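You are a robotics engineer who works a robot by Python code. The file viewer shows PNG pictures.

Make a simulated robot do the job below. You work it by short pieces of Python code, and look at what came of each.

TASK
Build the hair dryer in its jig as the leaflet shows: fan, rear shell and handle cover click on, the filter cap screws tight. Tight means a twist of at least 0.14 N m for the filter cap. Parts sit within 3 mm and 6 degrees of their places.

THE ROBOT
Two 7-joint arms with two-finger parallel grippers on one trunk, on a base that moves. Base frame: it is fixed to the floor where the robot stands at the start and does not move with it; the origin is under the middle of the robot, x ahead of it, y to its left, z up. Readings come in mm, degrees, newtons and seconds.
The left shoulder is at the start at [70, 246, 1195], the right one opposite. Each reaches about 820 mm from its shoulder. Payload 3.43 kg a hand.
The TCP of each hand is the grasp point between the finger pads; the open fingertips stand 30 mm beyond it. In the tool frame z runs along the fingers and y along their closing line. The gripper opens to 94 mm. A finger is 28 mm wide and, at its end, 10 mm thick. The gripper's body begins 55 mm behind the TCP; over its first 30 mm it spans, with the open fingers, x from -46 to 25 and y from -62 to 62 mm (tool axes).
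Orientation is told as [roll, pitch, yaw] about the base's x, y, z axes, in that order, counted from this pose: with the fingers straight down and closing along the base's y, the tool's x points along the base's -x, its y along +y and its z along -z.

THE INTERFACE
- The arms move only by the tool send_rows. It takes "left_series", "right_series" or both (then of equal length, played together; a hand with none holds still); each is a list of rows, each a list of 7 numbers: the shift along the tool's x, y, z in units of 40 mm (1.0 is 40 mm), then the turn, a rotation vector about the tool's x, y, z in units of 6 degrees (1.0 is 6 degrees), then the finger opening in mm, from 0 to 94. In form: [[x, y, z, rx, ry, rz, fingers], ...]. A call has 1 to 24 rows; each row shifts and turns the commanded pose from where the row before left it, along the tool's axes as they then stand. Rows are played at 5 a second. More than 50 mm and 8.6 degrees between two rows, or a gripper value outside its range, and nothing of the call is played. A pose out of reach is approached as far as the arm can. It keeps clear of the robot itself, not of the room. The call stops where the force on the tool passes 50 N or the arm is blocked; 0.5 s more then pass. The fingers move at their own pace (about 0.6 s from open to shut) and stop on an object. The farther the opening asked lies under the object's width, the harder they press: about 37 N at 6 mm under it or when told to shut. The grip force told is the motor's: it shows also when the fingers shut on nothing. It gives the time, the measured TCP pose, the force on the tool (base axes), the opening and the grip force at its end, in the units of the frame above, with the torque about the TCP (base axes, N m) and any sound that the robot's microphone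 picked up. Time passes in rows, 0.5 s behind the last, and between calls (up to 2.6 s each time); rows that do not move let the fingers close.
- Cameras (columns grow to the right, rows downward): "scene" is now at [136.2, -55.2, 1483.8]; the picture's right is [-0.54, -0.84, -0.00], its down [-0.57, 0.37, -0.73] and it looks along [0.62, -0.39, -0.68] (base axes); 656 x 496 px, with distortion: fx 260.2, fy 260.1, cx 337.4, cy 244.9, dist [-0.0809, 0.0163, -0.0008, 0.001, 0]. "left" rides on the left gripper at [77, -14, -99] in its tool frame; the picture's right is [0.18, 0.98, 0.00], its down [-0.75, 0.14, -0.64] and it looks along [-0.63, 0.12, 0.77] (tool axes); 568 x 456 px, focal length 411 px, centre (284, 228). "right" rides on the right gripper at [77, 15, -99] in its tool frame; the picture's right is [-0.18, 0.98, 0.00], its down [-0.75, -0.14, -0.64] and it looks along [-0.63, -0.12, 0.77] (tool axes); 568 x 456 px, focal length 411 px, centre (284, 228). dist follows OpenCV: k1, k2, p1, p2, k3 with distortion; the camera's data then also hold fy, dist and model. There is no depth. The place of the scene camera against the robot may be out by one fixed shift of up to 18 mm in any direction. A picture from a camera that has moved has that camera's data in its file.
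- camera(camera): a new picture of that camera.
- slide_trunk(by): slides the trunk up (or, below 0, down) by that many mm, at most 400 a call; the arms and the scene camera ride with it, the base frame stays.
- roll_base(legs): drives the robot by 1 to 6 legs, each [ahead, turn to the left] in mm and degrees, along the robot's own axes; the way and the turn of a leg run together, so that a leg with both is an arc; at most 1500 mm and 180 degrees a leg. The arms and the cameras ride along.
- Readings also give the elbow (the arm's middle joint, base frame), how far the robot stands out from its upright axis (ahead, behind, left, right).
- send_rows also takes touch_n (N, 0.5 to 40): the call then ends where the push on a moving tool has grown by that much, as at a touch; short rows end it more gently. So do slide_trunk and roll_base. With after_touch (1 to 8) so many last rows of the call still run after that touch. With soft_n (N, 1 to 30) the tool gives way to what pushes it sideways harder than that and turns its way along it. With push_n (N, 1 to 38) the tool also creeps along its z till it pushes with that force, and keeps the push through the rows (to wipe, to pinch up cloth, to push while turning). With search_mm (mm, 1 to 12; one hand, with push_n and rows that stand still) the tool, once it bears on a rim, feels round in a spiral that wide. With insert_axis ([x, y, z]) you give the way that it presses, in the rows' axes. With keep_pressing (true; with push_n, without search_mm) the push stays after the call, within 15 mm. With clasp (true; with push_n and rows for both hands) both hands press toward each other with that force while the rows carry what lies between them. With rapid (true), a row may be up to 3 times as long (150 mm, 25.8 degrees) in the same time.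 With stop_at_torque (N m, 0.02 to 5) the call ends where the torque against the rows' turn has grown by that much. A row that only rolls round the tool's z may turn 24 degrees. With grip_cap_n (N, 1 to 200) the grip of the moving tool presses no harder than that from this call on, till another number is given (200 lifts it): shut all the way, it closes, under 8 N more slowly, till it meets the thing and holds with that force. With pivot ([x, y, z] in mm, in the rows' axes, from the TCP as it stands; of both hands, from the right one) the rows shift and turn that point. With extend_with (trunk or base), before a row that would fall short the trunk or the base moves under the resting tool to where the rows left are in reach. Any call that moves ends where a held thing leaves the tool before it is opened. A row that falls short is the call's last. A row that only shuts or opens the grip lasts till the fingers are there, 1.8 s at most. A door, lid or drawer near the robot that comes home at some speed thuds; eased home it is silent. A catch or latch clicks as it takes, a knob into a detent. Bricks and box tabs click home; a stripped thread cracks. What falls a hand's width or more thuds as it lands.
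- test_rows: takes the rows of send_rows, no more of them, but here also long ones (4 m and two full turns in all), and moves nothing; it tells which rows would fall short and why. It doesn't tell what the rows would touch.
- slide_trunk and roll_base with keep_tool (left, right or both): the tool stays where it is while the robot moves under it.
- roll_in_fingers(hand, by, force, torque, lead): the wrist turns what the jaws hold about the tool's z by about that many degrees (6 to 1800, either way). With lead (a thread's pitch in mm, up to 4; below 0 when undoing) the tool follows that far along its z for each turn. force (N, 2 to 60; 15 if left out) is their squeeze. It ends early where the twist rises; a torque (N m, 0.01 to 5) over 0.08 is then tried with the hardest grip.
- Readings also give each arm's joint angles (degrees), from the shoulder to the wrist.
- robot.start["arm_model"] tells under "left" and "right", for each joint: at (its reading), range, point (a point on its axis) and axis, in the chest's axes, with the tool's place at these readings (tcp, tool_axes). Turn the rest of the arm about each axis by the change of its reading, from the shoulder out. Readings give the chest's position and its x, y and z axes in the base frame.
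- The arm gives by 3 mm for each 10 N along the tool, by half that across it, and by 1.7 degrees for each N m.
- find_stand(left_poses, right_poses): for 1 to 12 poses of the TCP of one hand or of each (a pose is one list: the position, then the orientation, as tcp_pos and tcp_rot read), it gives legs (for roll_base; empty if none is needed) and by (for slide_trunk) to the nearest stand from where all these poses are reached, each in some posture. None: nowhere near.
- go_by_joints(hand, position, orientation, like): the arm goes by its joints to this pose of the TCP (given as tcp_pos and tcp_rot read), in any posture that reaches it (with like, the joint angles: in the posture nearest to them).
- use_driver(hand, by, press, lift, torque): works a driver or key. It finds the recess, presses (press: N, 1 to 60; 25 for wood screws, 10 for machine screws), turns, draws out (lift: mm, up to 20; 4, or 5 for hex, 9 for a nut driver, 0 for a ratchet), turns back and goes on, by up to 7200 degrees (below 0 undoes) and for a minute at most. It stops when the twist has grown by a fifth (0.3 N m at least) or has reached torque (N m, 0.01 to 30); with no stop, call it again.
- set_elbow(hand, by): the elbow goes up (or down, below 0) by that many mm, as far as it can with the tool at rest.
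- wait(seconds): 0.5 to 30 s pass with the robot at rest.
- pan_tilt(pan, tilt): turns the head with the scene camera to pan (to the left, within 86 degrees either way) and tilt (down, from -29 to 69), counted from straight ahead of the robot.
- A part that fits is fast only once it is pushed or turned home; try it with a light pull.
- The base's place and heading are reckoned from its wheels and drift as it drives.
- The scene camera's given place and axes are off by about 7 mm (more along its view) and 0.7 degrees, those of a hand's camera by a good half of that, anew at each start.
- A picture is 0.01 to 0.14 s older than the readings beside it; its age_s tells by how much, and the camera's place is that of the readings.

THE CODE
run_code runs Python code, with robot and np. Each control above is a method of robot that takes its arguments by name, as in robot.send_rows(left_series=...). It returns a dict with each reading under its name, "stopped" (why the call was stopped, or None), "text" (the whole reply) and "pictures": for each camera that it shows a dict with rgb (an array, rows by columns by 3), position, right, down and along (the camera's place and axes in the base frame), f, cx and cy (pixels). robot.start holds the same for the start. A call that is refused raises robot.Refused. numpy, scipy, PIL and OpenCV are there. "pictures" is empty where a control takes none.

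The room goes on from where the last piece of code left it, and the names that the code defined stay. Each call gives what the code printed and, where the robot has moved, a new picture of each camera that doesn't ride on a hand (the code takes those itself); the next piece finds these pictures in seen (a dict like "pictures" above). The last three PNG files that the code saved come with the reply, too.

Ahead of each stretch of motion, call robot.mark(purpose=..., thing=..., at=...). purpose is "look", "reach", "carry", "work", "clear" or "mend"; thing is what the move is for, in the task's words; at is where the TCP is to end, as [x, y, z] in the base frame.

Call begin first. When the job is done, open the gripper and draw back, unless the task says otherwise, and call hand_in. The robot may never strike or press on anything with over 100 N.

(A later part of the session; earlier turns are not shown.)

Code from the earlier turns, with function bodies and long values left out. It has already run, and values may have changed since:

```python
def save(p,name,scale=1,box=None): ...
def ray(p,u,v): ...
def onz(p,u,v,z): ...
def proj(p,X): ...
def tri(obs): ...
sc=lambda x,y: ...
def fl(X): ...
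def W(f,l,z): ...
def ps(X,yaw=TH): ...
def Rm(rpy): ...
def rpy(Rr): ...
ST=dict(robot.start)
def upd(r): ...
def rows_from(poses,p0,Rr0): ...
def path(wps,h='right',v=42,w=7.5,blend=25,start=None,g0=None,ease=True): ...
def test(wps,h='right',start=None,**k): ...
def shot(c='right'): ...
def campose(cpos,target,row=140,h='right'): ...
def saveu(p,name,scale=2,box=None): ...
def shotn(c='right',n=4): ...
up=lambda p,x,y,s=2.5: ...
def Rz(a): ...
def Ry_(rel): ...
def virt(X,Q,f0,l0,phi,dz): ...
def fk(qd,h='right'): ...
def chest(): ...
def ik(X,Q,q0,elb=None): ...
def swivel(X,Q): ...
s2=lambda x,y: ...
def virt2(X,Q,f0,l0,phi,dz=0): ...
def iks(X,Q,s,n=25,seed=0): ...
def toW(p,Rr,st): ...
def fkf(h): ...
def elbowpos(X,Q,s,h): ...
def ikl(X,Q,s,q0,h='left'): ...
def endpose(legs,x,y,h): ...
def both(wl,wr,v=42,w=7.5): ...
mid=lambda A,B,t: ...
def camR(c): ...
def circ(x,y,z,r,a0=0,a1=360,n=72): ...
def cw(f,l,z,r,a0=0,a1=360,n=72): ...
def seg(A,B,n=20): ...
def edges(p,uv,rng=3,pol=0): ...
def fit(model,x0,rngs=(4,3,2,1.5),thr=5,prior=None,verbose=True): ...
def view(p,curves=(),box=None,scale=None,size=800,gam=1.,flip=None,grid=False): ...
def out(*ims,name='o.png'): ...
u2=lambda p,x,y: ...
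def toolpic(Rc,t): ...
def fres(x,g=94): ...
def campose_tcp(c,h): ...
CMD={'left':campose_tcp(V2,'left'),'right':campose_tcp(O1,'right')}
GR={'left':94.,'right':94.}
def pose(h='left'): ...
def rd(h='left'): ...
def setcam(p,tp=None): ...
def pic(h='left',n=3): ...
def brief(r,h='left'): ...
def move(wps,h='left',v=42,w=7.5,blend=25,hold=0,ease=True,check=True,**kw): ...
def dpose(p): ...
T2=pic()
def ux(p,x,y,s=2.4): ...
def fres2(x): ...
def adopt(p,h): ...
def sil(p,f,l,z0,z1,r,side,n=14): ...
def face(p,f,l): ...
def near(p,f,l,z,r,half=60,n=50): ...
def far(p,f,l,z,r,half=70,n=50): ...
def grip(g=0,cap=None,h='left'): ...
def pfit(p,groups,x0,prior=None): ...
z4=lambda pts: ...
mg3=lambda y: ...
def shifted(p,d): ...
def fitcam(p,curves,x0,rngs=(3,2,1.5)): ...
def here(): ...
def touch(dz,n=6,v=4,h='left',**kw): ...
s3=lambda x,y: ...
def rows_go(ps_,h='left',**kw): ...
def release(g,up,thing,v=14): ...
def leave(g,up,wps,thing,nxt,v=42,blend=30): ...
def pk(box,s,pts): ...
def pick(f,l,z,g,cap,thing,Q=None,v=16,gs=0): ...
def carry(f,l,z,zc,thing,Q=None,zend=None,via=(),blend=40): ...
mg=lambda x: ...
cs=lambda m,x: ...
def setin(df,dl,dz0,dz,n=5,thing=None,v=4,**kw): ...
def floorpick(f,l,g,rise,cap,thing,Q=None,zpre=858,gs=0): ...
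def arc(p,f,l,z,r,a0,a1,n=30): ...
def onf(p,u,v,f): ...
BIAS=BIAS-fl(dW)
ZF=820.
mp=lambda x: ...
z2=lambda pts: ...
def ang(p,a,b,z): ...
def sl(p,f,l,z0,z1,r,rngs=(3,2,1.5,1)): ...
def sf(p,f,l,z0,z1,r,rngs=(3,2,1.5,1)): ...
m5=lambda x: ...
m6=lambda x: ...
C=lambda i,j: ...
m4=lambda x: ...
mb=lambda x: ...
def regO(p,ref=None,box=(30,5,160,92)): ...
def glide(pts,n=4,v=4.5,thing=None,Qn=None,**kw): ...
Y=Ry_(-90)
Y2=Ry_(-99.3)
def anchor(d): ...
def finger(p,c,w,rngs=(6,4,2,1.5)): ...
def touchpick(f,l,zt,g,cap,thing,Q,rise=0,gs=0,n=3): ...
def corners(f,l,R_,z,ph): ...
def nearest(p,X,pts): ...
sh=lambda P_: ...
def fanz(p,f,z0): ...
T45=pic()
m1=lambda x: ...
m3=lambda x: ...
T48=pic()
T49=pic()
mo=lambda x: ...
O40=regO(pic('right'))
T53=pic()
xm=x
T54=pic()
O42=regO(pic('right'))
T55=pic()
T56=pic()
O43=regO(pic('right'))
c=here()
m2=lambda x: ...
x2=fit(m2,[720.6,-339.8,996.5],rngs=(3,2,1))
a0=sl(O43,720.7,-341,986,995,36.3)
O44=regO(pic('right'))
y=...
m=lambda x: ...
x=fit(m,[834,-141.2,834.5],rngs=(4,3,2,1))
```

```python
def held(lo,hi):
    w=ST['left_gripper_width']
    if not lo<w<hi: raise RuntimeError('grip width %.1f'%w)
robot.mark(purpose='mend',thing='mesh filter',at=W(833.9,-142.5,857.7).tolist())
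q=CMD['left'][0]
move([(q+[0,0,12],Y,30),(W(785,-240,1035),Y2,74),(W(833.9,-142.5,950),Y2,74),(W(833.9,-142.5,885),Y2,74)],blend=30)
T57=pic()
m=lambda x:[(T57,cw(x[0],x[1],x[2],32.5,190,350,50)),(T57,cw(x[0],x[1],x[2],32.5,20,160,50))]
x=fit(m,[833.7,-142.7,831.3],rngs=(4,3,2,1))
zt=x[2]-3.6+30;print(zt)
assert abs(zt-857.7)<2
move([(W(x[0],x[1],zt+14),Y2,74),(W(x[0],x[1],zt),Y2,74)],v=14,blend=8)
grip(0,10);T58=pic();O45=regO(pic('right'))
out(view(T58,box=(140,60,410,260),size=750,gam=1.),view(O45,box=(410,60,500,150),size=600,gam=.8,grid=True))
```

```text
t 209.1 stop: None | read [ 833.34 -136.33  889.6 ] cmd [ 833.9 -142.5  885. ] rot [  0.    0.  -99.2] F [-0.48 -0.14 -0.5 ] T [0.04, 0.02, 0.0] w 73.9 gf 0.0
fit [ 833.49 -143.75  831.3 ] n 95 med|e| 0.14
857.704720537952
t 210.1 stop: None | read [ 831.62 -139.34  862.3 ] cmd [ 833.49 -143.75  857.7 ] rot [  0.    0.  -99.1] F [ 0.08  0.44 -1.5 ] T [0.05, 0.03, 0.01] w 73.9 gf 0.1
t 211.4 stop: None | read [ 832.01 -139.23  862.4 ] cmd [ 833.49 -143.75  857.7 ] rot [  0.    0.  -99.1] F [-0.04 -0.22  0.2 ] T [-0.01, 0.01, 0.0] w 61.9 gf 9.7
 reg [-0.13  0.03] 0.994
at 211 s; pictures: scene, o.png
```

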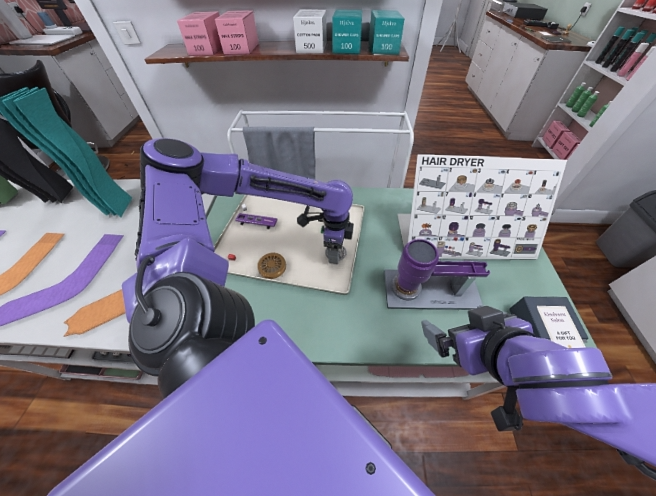

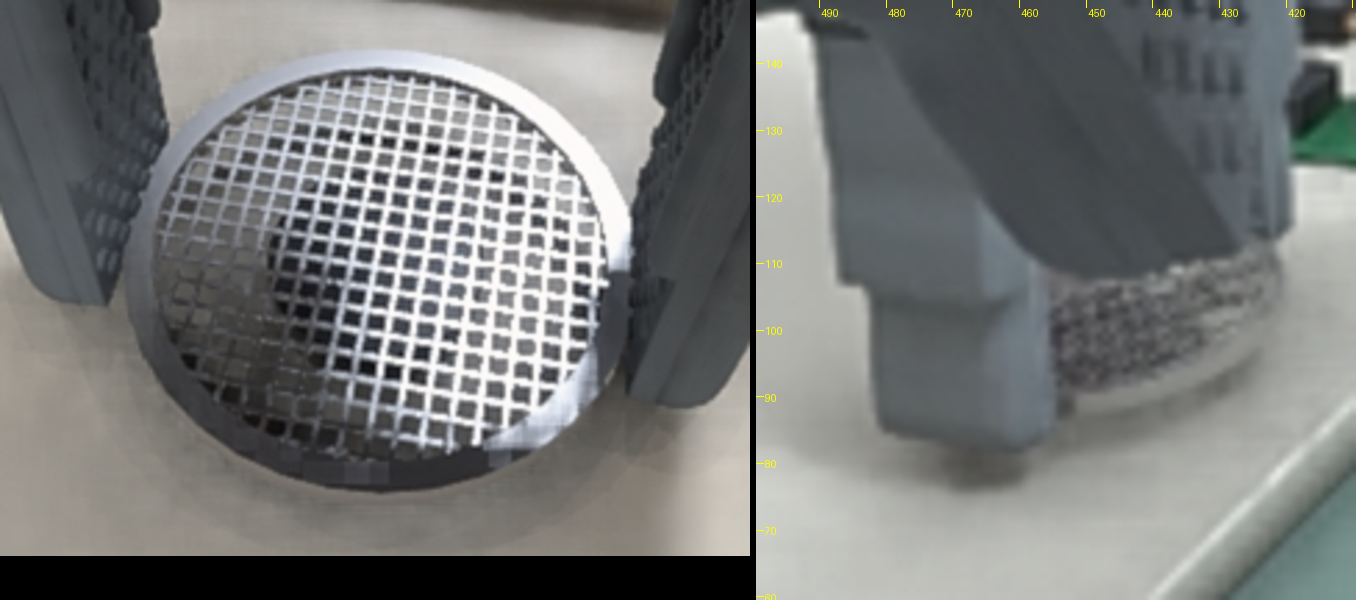

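```python
held(58,66)
carry(720.6,-340,1034,930,'mesh filter',via=[(W(775,-240,1050),Y,0)],zend=1052,blend=30)
held(58,66)
T59=pic();O46=regO(pic('right'));c=here()
m=lambda y:[(T59,far(T59,y[0],y[1],y[2],31.7,55)),(T59,near(T59,y[0],y[1],y[2],27.95,100))]
y=fit(m,[c[0],c[1]+1.5,c[2]-23],rngs=(5,3,2,1))
m2=lambda x:[(T59,near(T59,x[0],x[1],x[2],36.5,70)),(T59,near(T59,x[0],x[1],x[2]-13,42,75))]
x2=fit(m2,[720.6,-339.8,995],rngs=(3,2,1))
a0=sl(O46,720.7,-341,986,995,36.3)
out(view(T59,cs(m,y)+cs(m2,x2),size=650,gam=.8),view(O46,[cw(c[0],a0[0],c[2]-23,31.7)],box=(235,170,355,260),size=800,gam=.8,grid=True))
```

```text
t 214.0 stop: None | read [ 720.34 -335.11 1037.6 ] cmd [ 720.6 -340.  1034. ] rot [  0.    0.  -89.9] F [ 0.02  0.63 -0.1 ] T [-0.02, -0.03, 0.03] w 61.9 gf 9.6
 reg [-0.41 -0.22] 0.988
fit [ 720.34 -338.66 1010.06] n 68 med|e| 0.18
fit [ 720.04 -340.78  996.01] n 89 med|e| 0.22
sil z 986 995 l,r [-341.43   35.83]
at 214 s; pictures: scene, o.png
```

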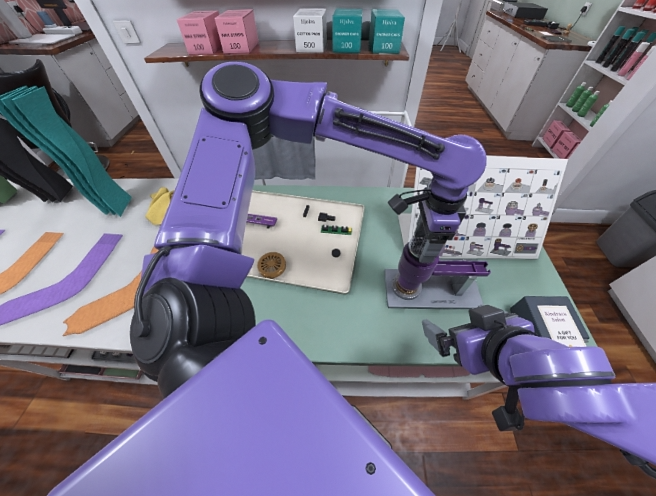

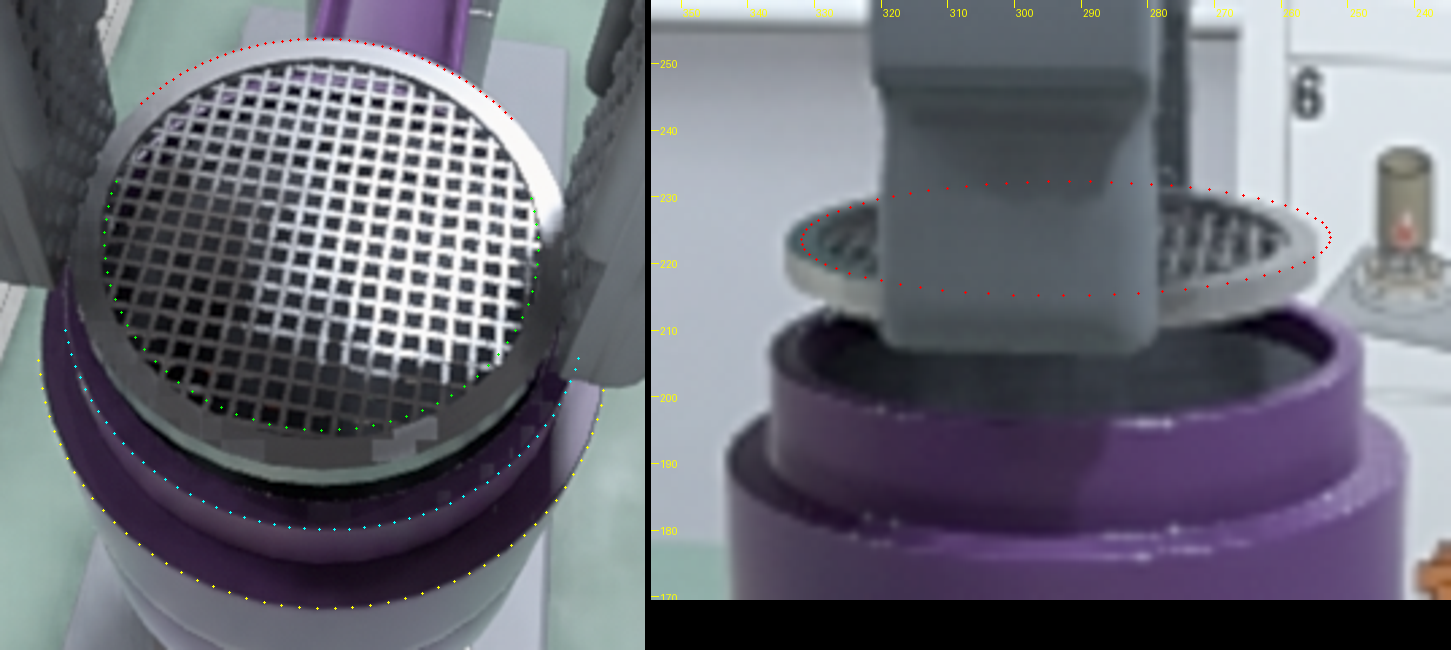

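```python
glide([(-.3,-1.6,-2),(-.3,-1.6,-3.5),(-.3,-1.6,-12)],n=3,v=2,thing='mesh filter')
T60=pic();O47=regO(pic('right'));c=here()
y=fit(lambda y:[(T60,far(T60,y[0],y[1],y[2],31.7,55)),(T60,near(T60,y[0],y[1],y[2],27.95,100))],[c[0],c[1]+1.3,c[2]-24],rngs=(3,2,1))
x2=fit(lambda x:[(T60,near(T60,x[0],x[1],x[2],36.5,70)),(T60,near(T60,x[0],x[1],x[2]-13,42,75))],[720.3,-340.5,996],rngs=(3,2,1))
out(view(T60,box=(140,50,410,290),size=650,gam=.7),view(O47,[cw(720.7,-341.4,996.6,36.1),cw(720.7,-341.4,1003,31.9)],box=(235,170,355,260),size=900,gam=.8))
```

```text
t 216.2 stop: stopped in row 8 (left hand): the force on the tool changed by as much as was asked; the commanded pose now lies on the row's line, as far along as the tool got | read [ 719.49 -337.87 1029.3 ] cmd [ 721.99 -341.87 1025.  ] rot [  0.    0.  -89.9] F [ 0.08 -1.33  1.  ] T [-0.03, -0.01, 0.03] w 61.9 gf 9.4
   > stopped in row 8 (left hand): the force on the tool changed by as much as was asked; the commanded pose now lies on the row's line, as far along as the tool got
 at [ 720.3 -341.6 1025. ]
 reg [-0.25  0.21] 0.989
fit [ 720.06 -340.41 1000.86] n 73 med|e| 0.17
fit [ 720.48 -340.16  995.18] n 88 med|e| 0.24
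at 216 s; pictures: scene, o.png
```

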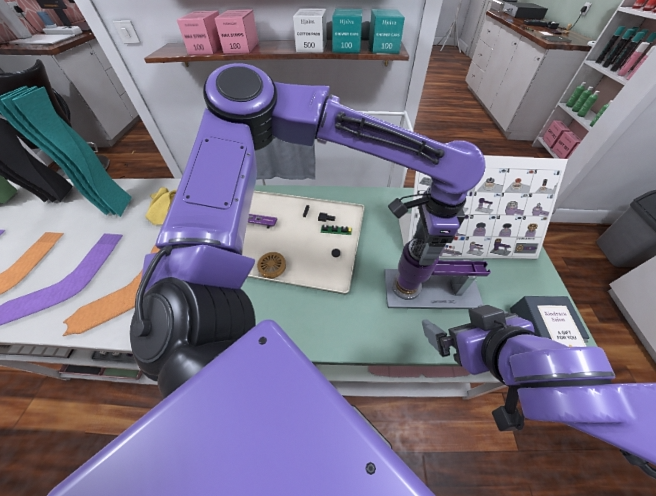

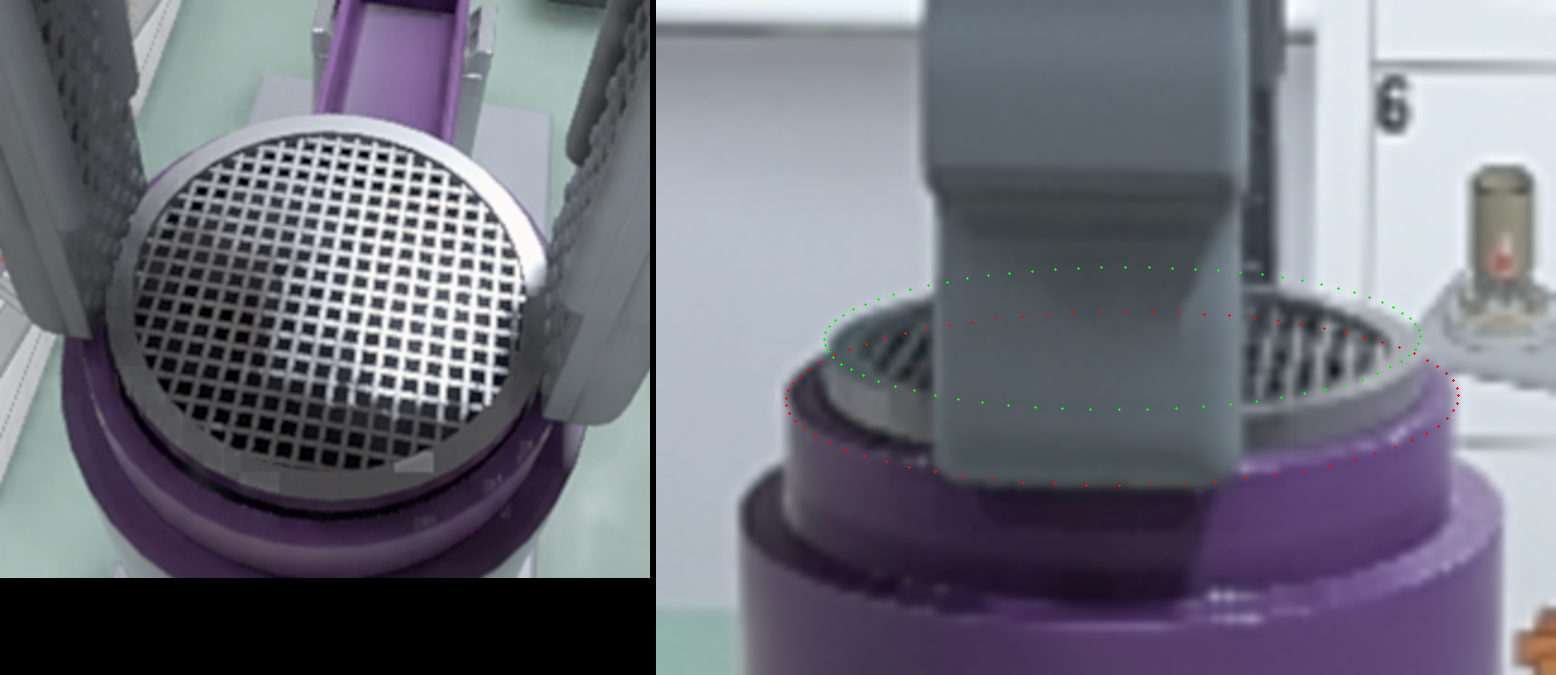

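```python
release(72,25,'mesh filter')
T61=pic();O48=regO(pic('right'))
x=pfit(T45,[(lambda x:cw(x[0],x[1],x[2],x[3],n=720),pk((140,0,420,260),800/280,[(790,437),(720,485),(682,570),(680,660),(700,735)])),(lambda x:cw(x[0],x[1],x[2],x[3],n=720),z2([(990,594),(935,615),(908,670),(1150,745),(1100,795)]),T2)],[783,45,840,42])
xc=x
out(view(T61,box=(140,50,410,290),size=650,gam=.7),view(O48,box=(235,170,355,260),size=800,gam=.8))
```

```text
t 216.8 stop: None | read [ 719.61 -337.94 1029.  ] cmd [ 720.3 -341.6 1025. ] rot [  0.    0.  -89.9] F [ 0.32 -0.74 -0.2 ] T [0.02, 0.0, -0.03] w 72.0 gf 0.1
 reg [0.01 0.01] 0.997
pfit [781.64  43.57 834.37  40.97] [ 0.9 -0.8 -0.3  0.2  0.8 -0.1 -0.6 -0.5  0.2 -0.6]
at 217 s; pictures: scene, o.png
```

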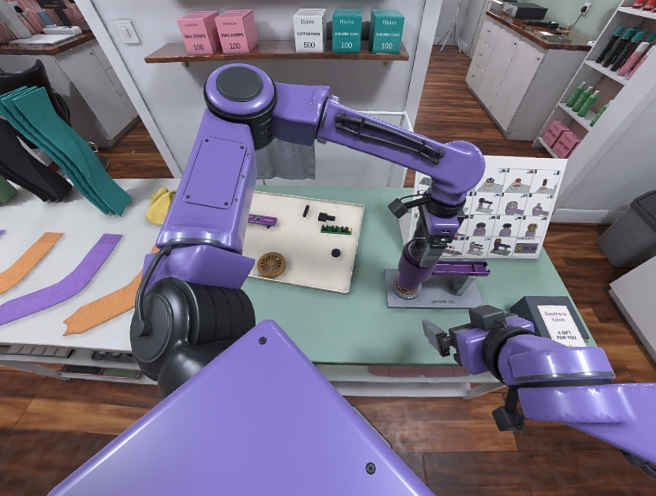

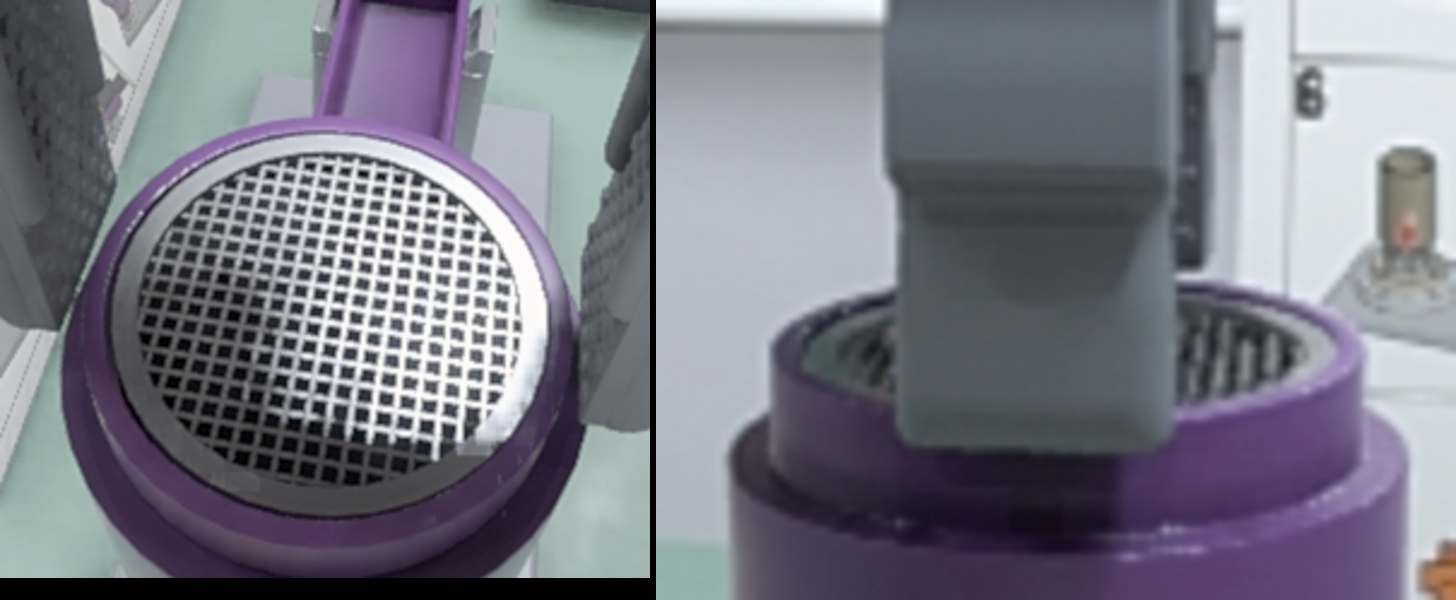

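```python
q=CMD['left'][0];Y0=Ry_(0)
robot.mark(purpose='reach',thing='filter cap',at=W(xc[0],xc[1],905).tolist())
move([(q+[0,0,22],Y,72),(W(760,-150,1030),Ry_(-50),86),(W(xc[0],xc[1],965),Ry_(-8),94),(W(xc[0],xc[1],905),Y0,94)],blend=30,w=8)
T62=pic();O49=regO(pic('right'))
print(ST['left_joint angles'])
out(view(T62,box=(150,0,400,240),size=800,gam=1,grid=True),view(O49,box=(235,170,355,260),size=600,gam=.8))
```

```text
t 220.3 stop: None | read [779.38  48.66 910.7 ] cmd [781.64  43.57 905.  ] rot [0.2 0.  0.4] F [ 0.03 -0.1   0.3 ] T [0.01, 0.01, -0.02] w 94.0 gf 0.1
 reg [-0.23 -0.11] 0.99
[129.1, 134.8, 51.3, 127.0, -73.7, -123.3, 86.3]
at 220 s; pictures: scene, o.png
```

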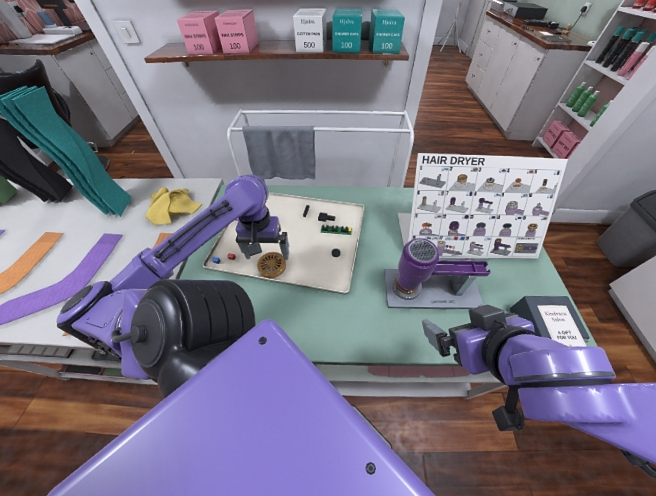

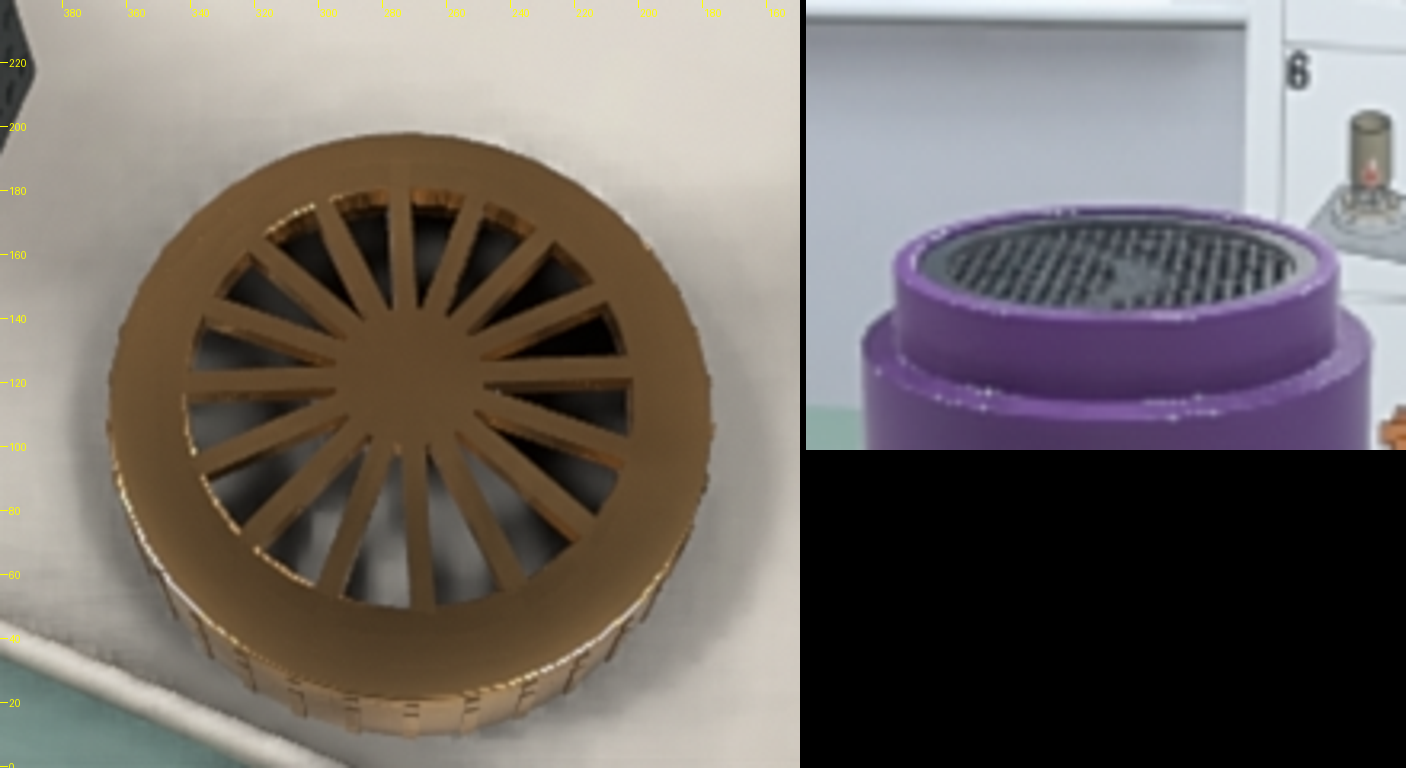

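```python
B=(150,0,400,240);s=800/250
x=pfit(T62,[(C(2,3),pk(B,s,[(410,132),(200,215),(620,215),(109,400),(712,405),(410,701)])),(C(None,3),pk(B,s,[(380,733),(440,733),(275,702),(550,702)]))],[781.6,43.6,837,41])
m=lambda x:[(T62,far(T62,x[0],x[1],x[2],x[3],100)),(T62,near(T62,x[0],x[1],ZF+1,x[3],40)),(T62,near(T62,x[0],x[1],x[2],x[3],50))]
xc=fit(m,x,rngs=(1.5,1))
ce=pk(B,s,[(410,378)])[0]
print([fl(onz(T62,*ce,z)) for z in(834,837,840)])
y=fit(lambda y:[(T45,arc(T45,y[0],y[1],y[2],xc[3],-170,-100)),(T2,cw(y[0],y[1],y[2],xc[3],-60,20)),(T2,cw(y[0],y[1],y[2],xc[3],110,150))],xc[:3],rngs=(3,2,1))
out(view(T62,cs(m,xc),size=500))
```

```text
pfit [781.73  41.98 836.99  40.49] [-0.4  0.9 -0.2 -0.4  0.1  0.1  0.2  0.4 -0.5 -0.3]
fit [780.87  42.01 838.79  40.06] n 128 med|e| 0.18
[array([782.85,  42.21, 834.  ]), array([781.44,  42.04, 837.  ]), array([780.03,  41.87, 840.  ])]
fit [782.31  44.43 837.36] n 114 med|e| 0.24
at 220 s; pictures: o.png
```

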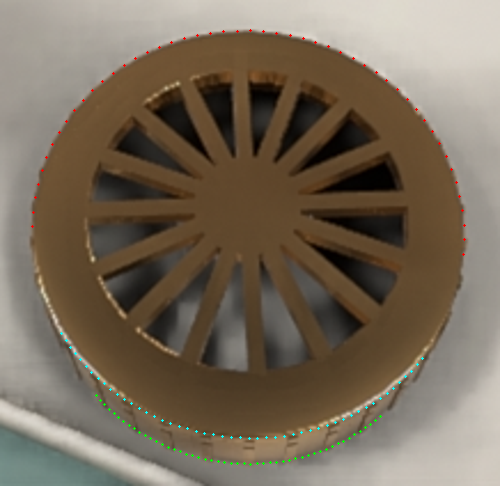

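```python
pick(781.6,42,854,94,15,'filter cap',Q=Y0)
held(76,86)
T63=pic();Y9=Ry_(90)
c=here()
robot.mark(purpose='carry',thing='filter cap',at=W(720.5,-340.5,1039).tolist())
move([(W(c[0],c[1],930),Ry_(5),0),(W(745,-200,1055),Ry_(60),0),(W(720.5,-340.5,1058),Y9,0),(W(720.5,-340.5,1039),Y9,0)],blend=30,w=8)
print(ST['text'].split('allow')[1][:60],ST['left_joint angles'])
T64=pic();O50=regO(pic('right'));c=here()
a0=sl(O50,720.7,-341,986,995,36.3);a1=sl(O50,720.7,-340.5,c[2]-31,c[2]-20,40.8)
m=lambda x:[(T64,far(T64,x[0],x[1],x[2],40.4,50)),(T64,near(T64,x[0],x[1],x[2],40.4,50))]
x=fit(m,[c[0],c[1],c[2]-16.5],rngs=(4,3,2,1))
out(view(T64,cs(m,x)+[cw(720.5,-340.5,983.5,42)],box=(120,0,430,300),size=750,gam=.8,grid=True),view(O50,box=(225,170,365,280),size=750,gam=.8,grid=True))
```

```text
t 221.8 stop: None | read [779.52  46.41 859.5 ] cmd [781.6  42.  854. ] rot [0.2 0.1 0.4] F [ 0.8 -0.6  0. ] T [-0.03, 0.01, 0.01] w 94.0 gf 0.1
t 223.0 stop: None | read [779.81  46.49 859.6 ] cmd [781.6  42.  854. ] rot [0.2 0.1 0.4] F [ 0.02 -0.41 -0.6 ] T [0.03, 0.01, -0.03] w 79.6 gf 14.7
t 227.7 stop: None | read [ 720.35 -336.57 1044.5 ] cmd [ 720.5 -340.5 1039. ] rot [ 0.  -0.1 90.4] F [-0.9  -0.48 -0.3 ] T [0.04, 0.02, 0.0] w 79.5 gf 14.1
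 a turn about the tool's z of: [360.0, -20.0]
trunk travel l [151.2, 5.1, 13.7, 105.2, 0.3, -56.6, 168.9]
 reg [0.25 0.08] 0.993
sil z 986 995 l,r [-341.18   35.84]
sil z 1008.0 1019.0 l,r [-339.46   40.56]
fit [ 720.36 -340.81 1022.09] n 72 med|e| 0.26
at 228 s; pictures: scene, o.png
```

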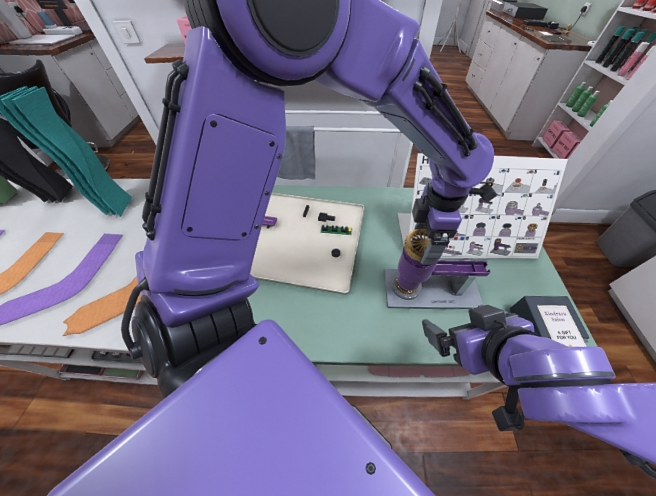

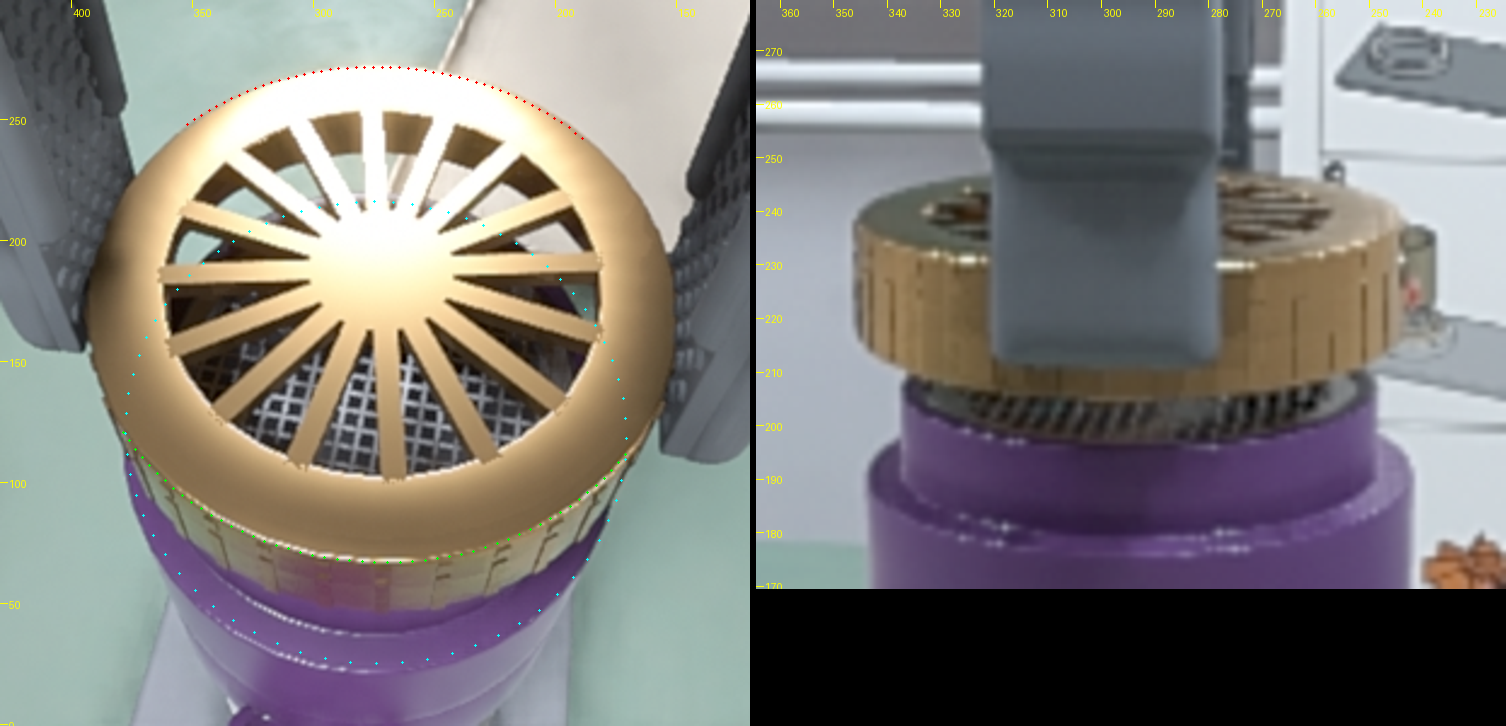

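```python
m2=lambda x:[(T64,near(T64,x[0],x[1],x[2],41.7,55)),(T64,near(T64,x[0],x[1],x[2]+1.5,36.2,35))]
x2=fit(m2,[720.5,-342.5,983],rngs=(2.5,2,1),prior=lambda x:[(x[2]-982.5)*.5])
m3=lambda y:[(T64,near(T64,y[0],y[1],x[2]-16.5,40.6,55))]
x3=fit(m3,x[:2],rngs=(2,1.5,1))
i0=view(T64,cs(m2,x2)+cs(m3,x3),size=800,gam=.8)
df=x2[0]-(x3[0]+x[0])/2;print(df)
if abs(df)<1.5:
    glide([(df,-1.9,-2),(df,-1.9,-4),(df,-1.9,-24)],n=4,v=2.5,thing='filter cap')
    O51=regO(pic('right'));out(i0,view(O51,box=(225,170,365,280),size=700,gam=.8,grid=True))
else: out(i0)
```

```text
fit [ 719.92 -342.07  981.02] n 77 med|e| 0.21
fit [ 720.8  -341.07] n 34 med|e| 0.23
-0.6569750905973706
t 230.1 stop: stopped in row 10 (left hand): the force on the tool changed by as much as was asked; the commanded pose now lies on the row's line, as far along as the tool got | read [ 719.2  -337.95 1028.4 ] cmd [ 721.7  -341.95 1024.1 ] rot [ 0.1  0.  90.3] F [-0.22  1.08  0.3 ] T [0.04, 0.04, 0.04] w 79.5 gf 14.4
   > stopped in row 10 (left hand): the force on the tool changed by as much as was asked; the commanded pose now lies on the row's line, as far along as the tool got
 at [ 719.84 -342.4  1024.1 ]
 reg [-0.15  0.1 ] 0.994
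at 230 s; pictures: scene, o.png
```

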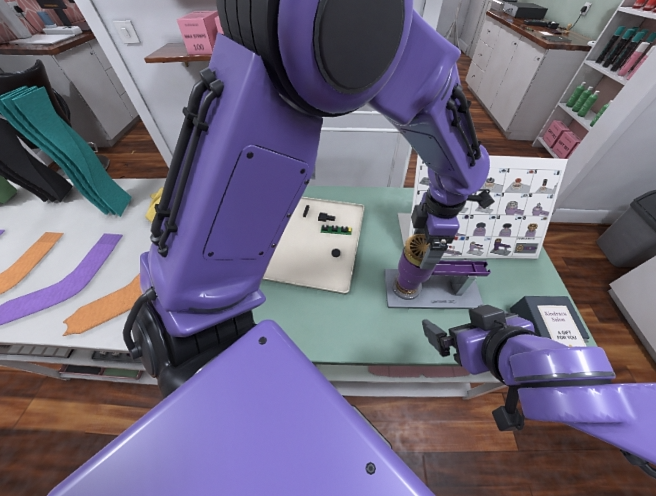

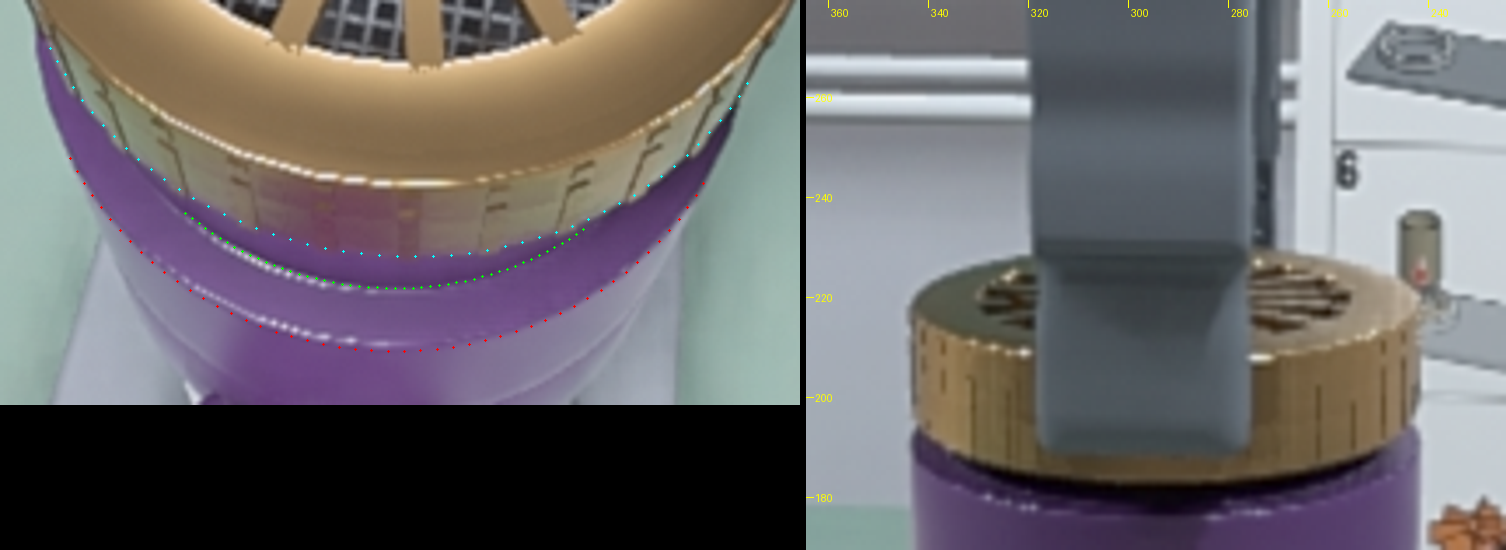

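```python
TURN=0
def screw(step,n,tq,push=5,tail=0):
    global TURN
    y0=rpy(rd()[1])[2]
    rows=[[0,0,0,0,0,step/6,0]]*n+[[0,0,0,0,0,0,0]]*tail
    t=robot.test_rows(left_series=rows)
    if 'every row' not in t['text']: print(t['text']);return
    r=upd(robot.send_rows(left_series=rows,push_n=push,stop_at_torque=tq))
    y1=rpy(rd()[1])[2];d=(y0-y1+20)%360-20;TURN+=d
    q=CMD['left'][0];CMD['left']=(np.array([q[0],q[1],rd()[0][2]-BIAS[2]]),Rm([0,0,y1]))
    brief(r);print(' turned',round(d,1),'total',round(TURN,1),ST['left_joint angles']);return r
robot.mark(purpose='work',thing='filter cap',at=(CMD['left'][0]+[0,0,-4]).tolist())
r=screw(10,20,0.12)
O52=regO(pic('right'));out(view(O52,box=(20,0,380,280),size=1000,gam=.8))
```

```text
t 234.8 stop: None | read [ 719.97 -337.73 1026.6 ] cmd [ 719.84 -342.4  1022.3 ] rot [   0.1    0.4 -109.8] F [0.91 2.56 3.6 ] T [-0.04, -0.14, 0.05] w 79.5 gf 14.1
 turned 200.1 total 200.1 [135.2, 31.7, 37.9, 105.1, -35.4, -73.2, 1.2]
 reg [-0.6  -0.32] 0.983
at 235 s; pictures: scene, o.png
```

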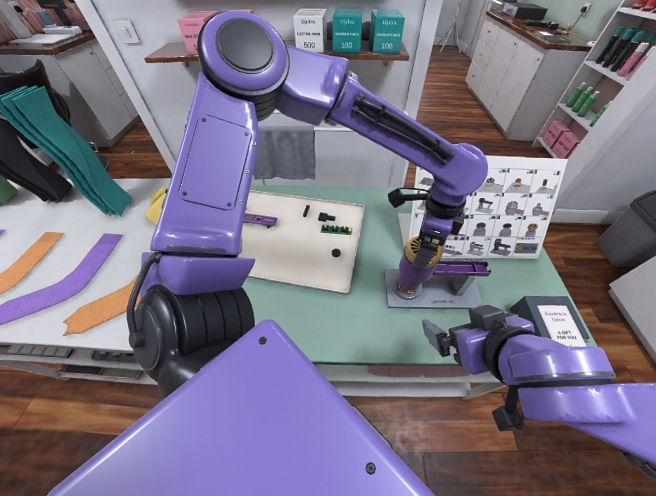

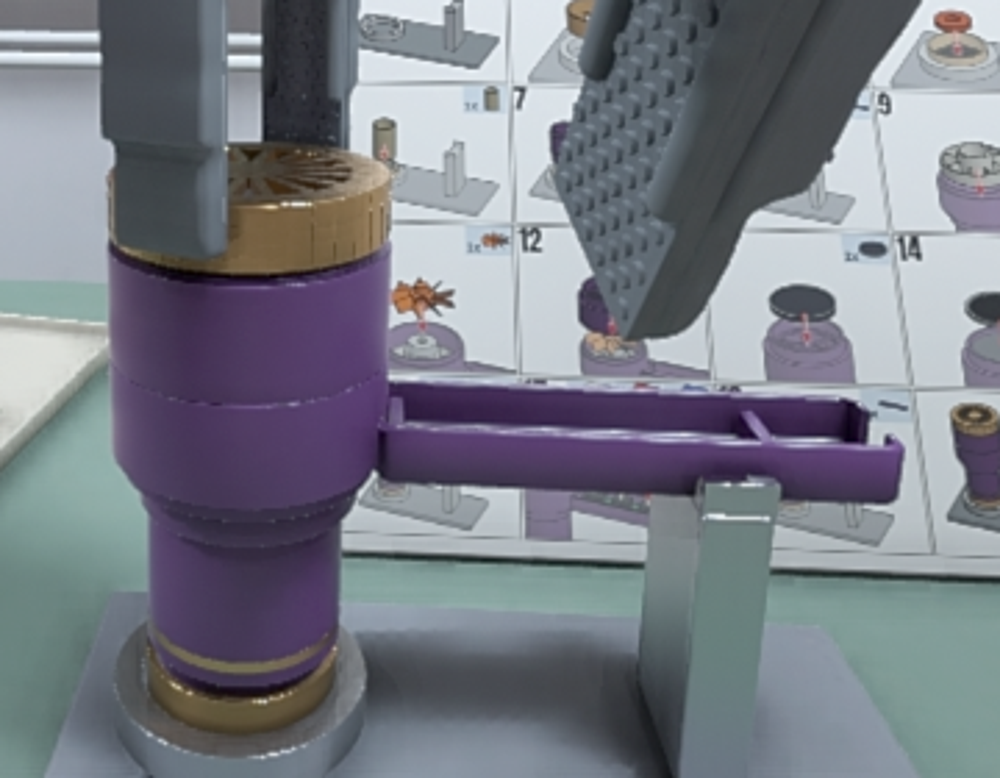

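```python
r=screw(6,24,0.10)
O53=regO(pic('right'));out(view(O52,box=(235,160,355,240),size=700,gam=.8),view(O53,box=(235,160,355,240),size=700,gam=.8))
```

```text
t 240.2 stop: None | read [ 718.9  -337.63 1023.7 ] cmd [ 719.84 -342.4  1019.4 ] rot [  0.2  -0.1 106.4] F [0.09 0.76 3.9 ] T [0.05, 0.06, 0.02] w 79.4 gf 14.7
 turned 143.8 total 343.9 [117.3, 43.9, 60.7, 105.0, -46.1, -91.1, -128.7]
 reg [-0.21 -0.12] 0.992
at 240 s; pictures: scene, o.png
```

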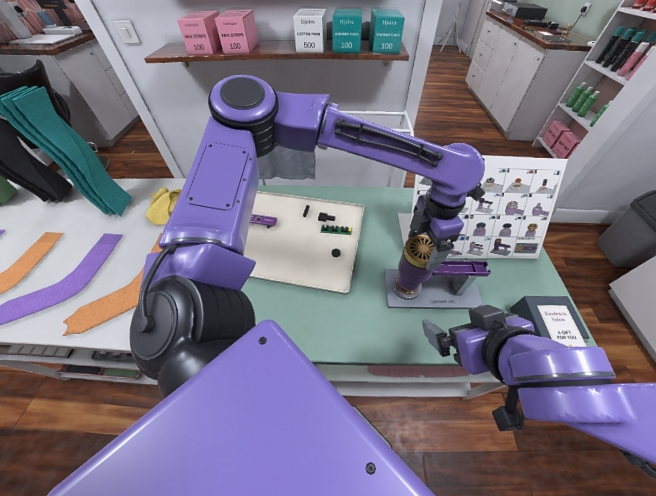

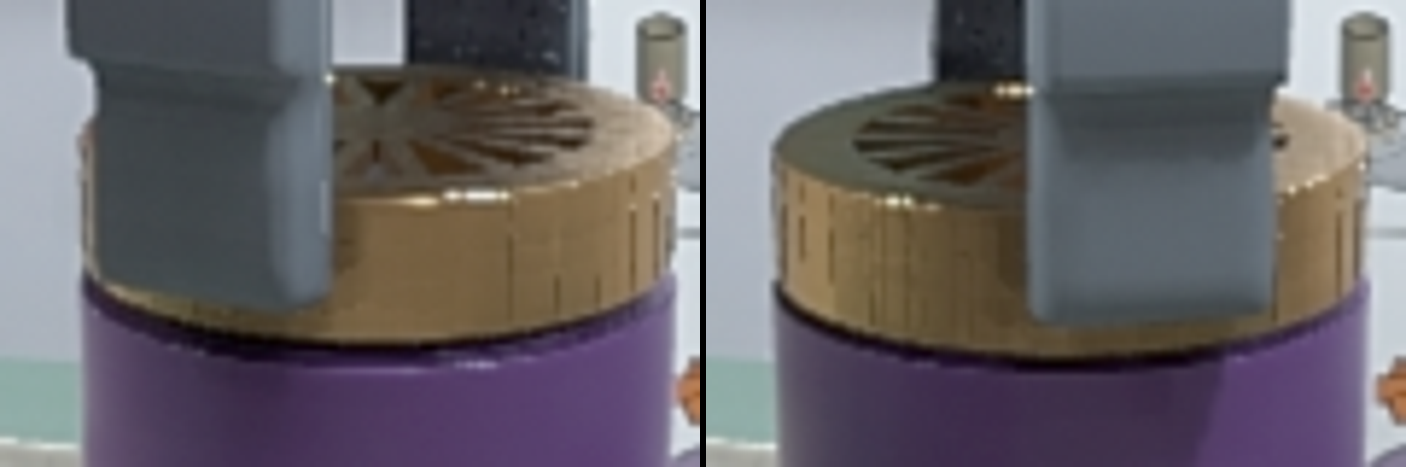

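```python
print(ST['text'].split('allow')[1][:50])
r=screw(3,18,0.12)
O54=regO(pic('right'));out(view(O54,box=(235,160,355,240),size=700,gam=.8))
```

```text
a turn about the tool's z of: [50.0, -350.0]
trun
t 244.5 stop: None | read [ 718.62 -337.4  1023.3 ] cmd [ 719.84 -342.4  1019.  ] rot [ 0.1 -0.1 52.1] F [-0.72  0.31  5.2 ] T [0.03, 0.03, 0.07] w 79.4 gf 14.0
 turned 54.3 total 398.2 [98.7, 48.1, 82.9, 105.1, -50.5, -106.8, -173.6]
 reg [-0.09 -0.17] 0.989
at 244 s; pictures: scene, o.png
```

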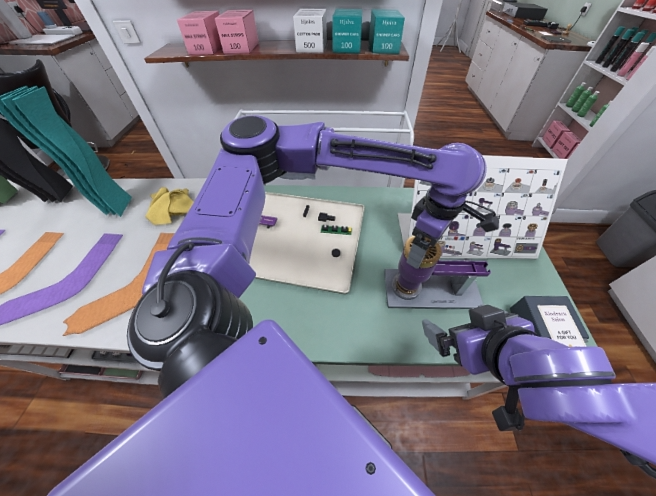

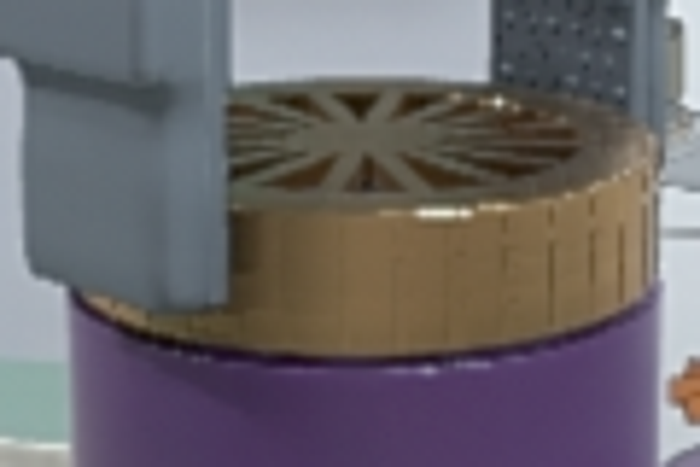

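```python
rows=[[0,0,0,0,0,0,94]]
r=upd(robot.send_rows(left_series=rows));brief(r)
rows=[[0,0,0,0,0,-a/6,94] for a in [12]+[21]*11+[9]]
t=robot.test_rows(left_series=rows);print(t['text'])
r=upd(robot.send_rows(left_series=rows));q=CMD['left'][0];CMD['left']=(q,Rm([0,0,rpy(rd()[1])[2]]));GR['left']=94;brief(r)
T65=pic();c=here()
m=lambda x:[(T65,far(T65,x[0],x[1],x[2],40.4,60)),(T65,near(T65,x[0],x[1],x[2],40.4,60))]
x=fit(m,[c[0],c[1],c[2]-17],rngs=(5,3,2,1));print(x-c)
out(view(T65,cs(m,x),box=(120,0,430,320),size=650,gam=.8))
```

```text
t 245.6 stop: None | read [ 718.84 -337.43 1023.2 ] cmd [ 719.84 -342.4  1019.  ] rot [ 0.1 -0.1 52.1] F [ 0.3  0.4 -0.4] T [-0.02, 0.01, 0.01] w 94.2 gf 0.0
every row is in reach
t 248.8 stop: None | read [ 719.75 -338.41 1021.7 ] cmd [ 719.84 -342.4  1019.  ] rot [ -0.1   0.2 -55.6] F [-0.54  0.05  0.7 ] T [0.01, 0.0, 0.0] w 94.2 gf 0.0
fit [ 719.08 -339.69 1004.88] n 73 med|e| 0.14
[ -0.76   2.71 -14.12]
at 249 s; pictures: scene, o.png
```

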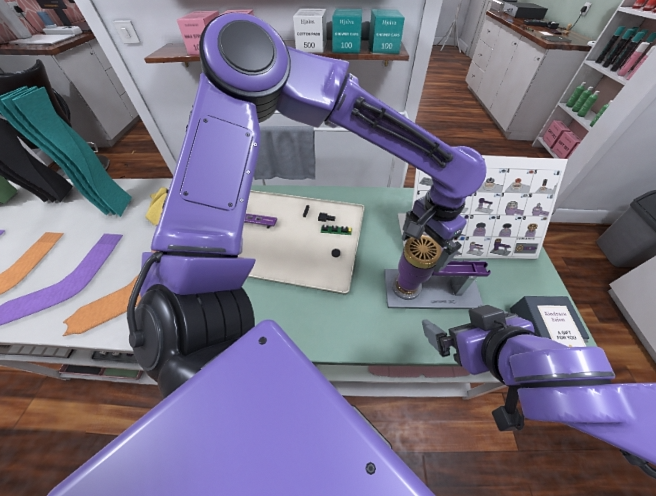

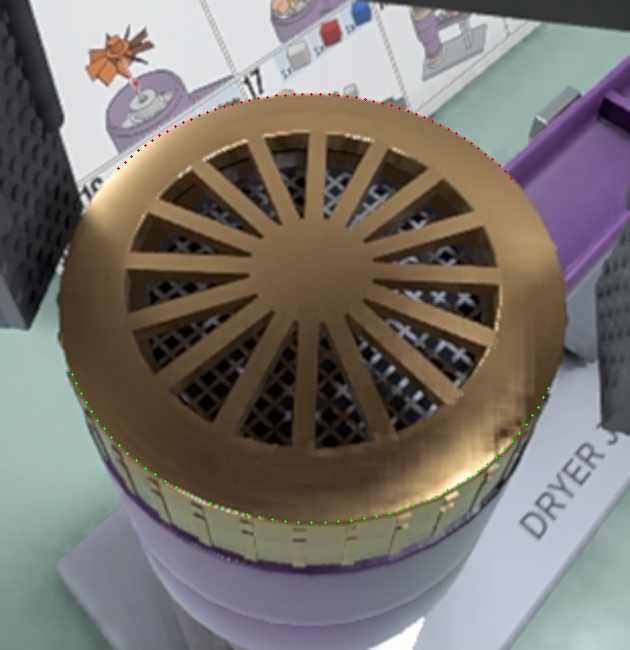

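```python
anchor([0,0,-2.8])
q,Q=CMD['left'];q=q+W(-.6,2.3,2.7)
rows_go([(q,Q,94),(q,Q,94)]);grip(0,15)
r=screw(2,24,0.17)
O55=regO(pic('right'));out(view(O55,box=(20,0,380,280),size=900,gam=.8))
```

```text
anchored [ 719.84 -342.4  1016.2 ]
t 249.6 stop: None | read [ 719.03 -335.61 1025.8 ] cmd [ 719.24 -340.1  1018.9 ] rot [ -0.1   0.  -55.6] F [-0.18 -0.78  0.4 ] T [0.0, -0.01, -0.01] w 94.2 gf 0.0
t 250.7 stop: None | read [ 718.64 -335.72 1025.6 ] cmd [ 719.24 -340.1  1018.9 ] rot [ -0.1   0.1 -55.6] F [ 0.5  -0.27  0.4 ] T [0.02, 0.0, 0.01] w 79.6 gf 14.4
t 256.2 stop: None | read [ 719.72 -336.55 1023.9 ] cmd [ 719.24 -340.1  1019.6 ] rot [   0.2    0.  -103.6] F [0.49 1.5  5.4 ] T [0.04, 0.0, 0.04] w 79.5 gf 13.9
 turned 48.0 total 446.2 [129.8, 37.2, 45.1, 105.8, -40.9, -78.7, 13.0]
 reg [-0.21 -0.15] 0.991
at 256 s; pictures: scene, o.png
```

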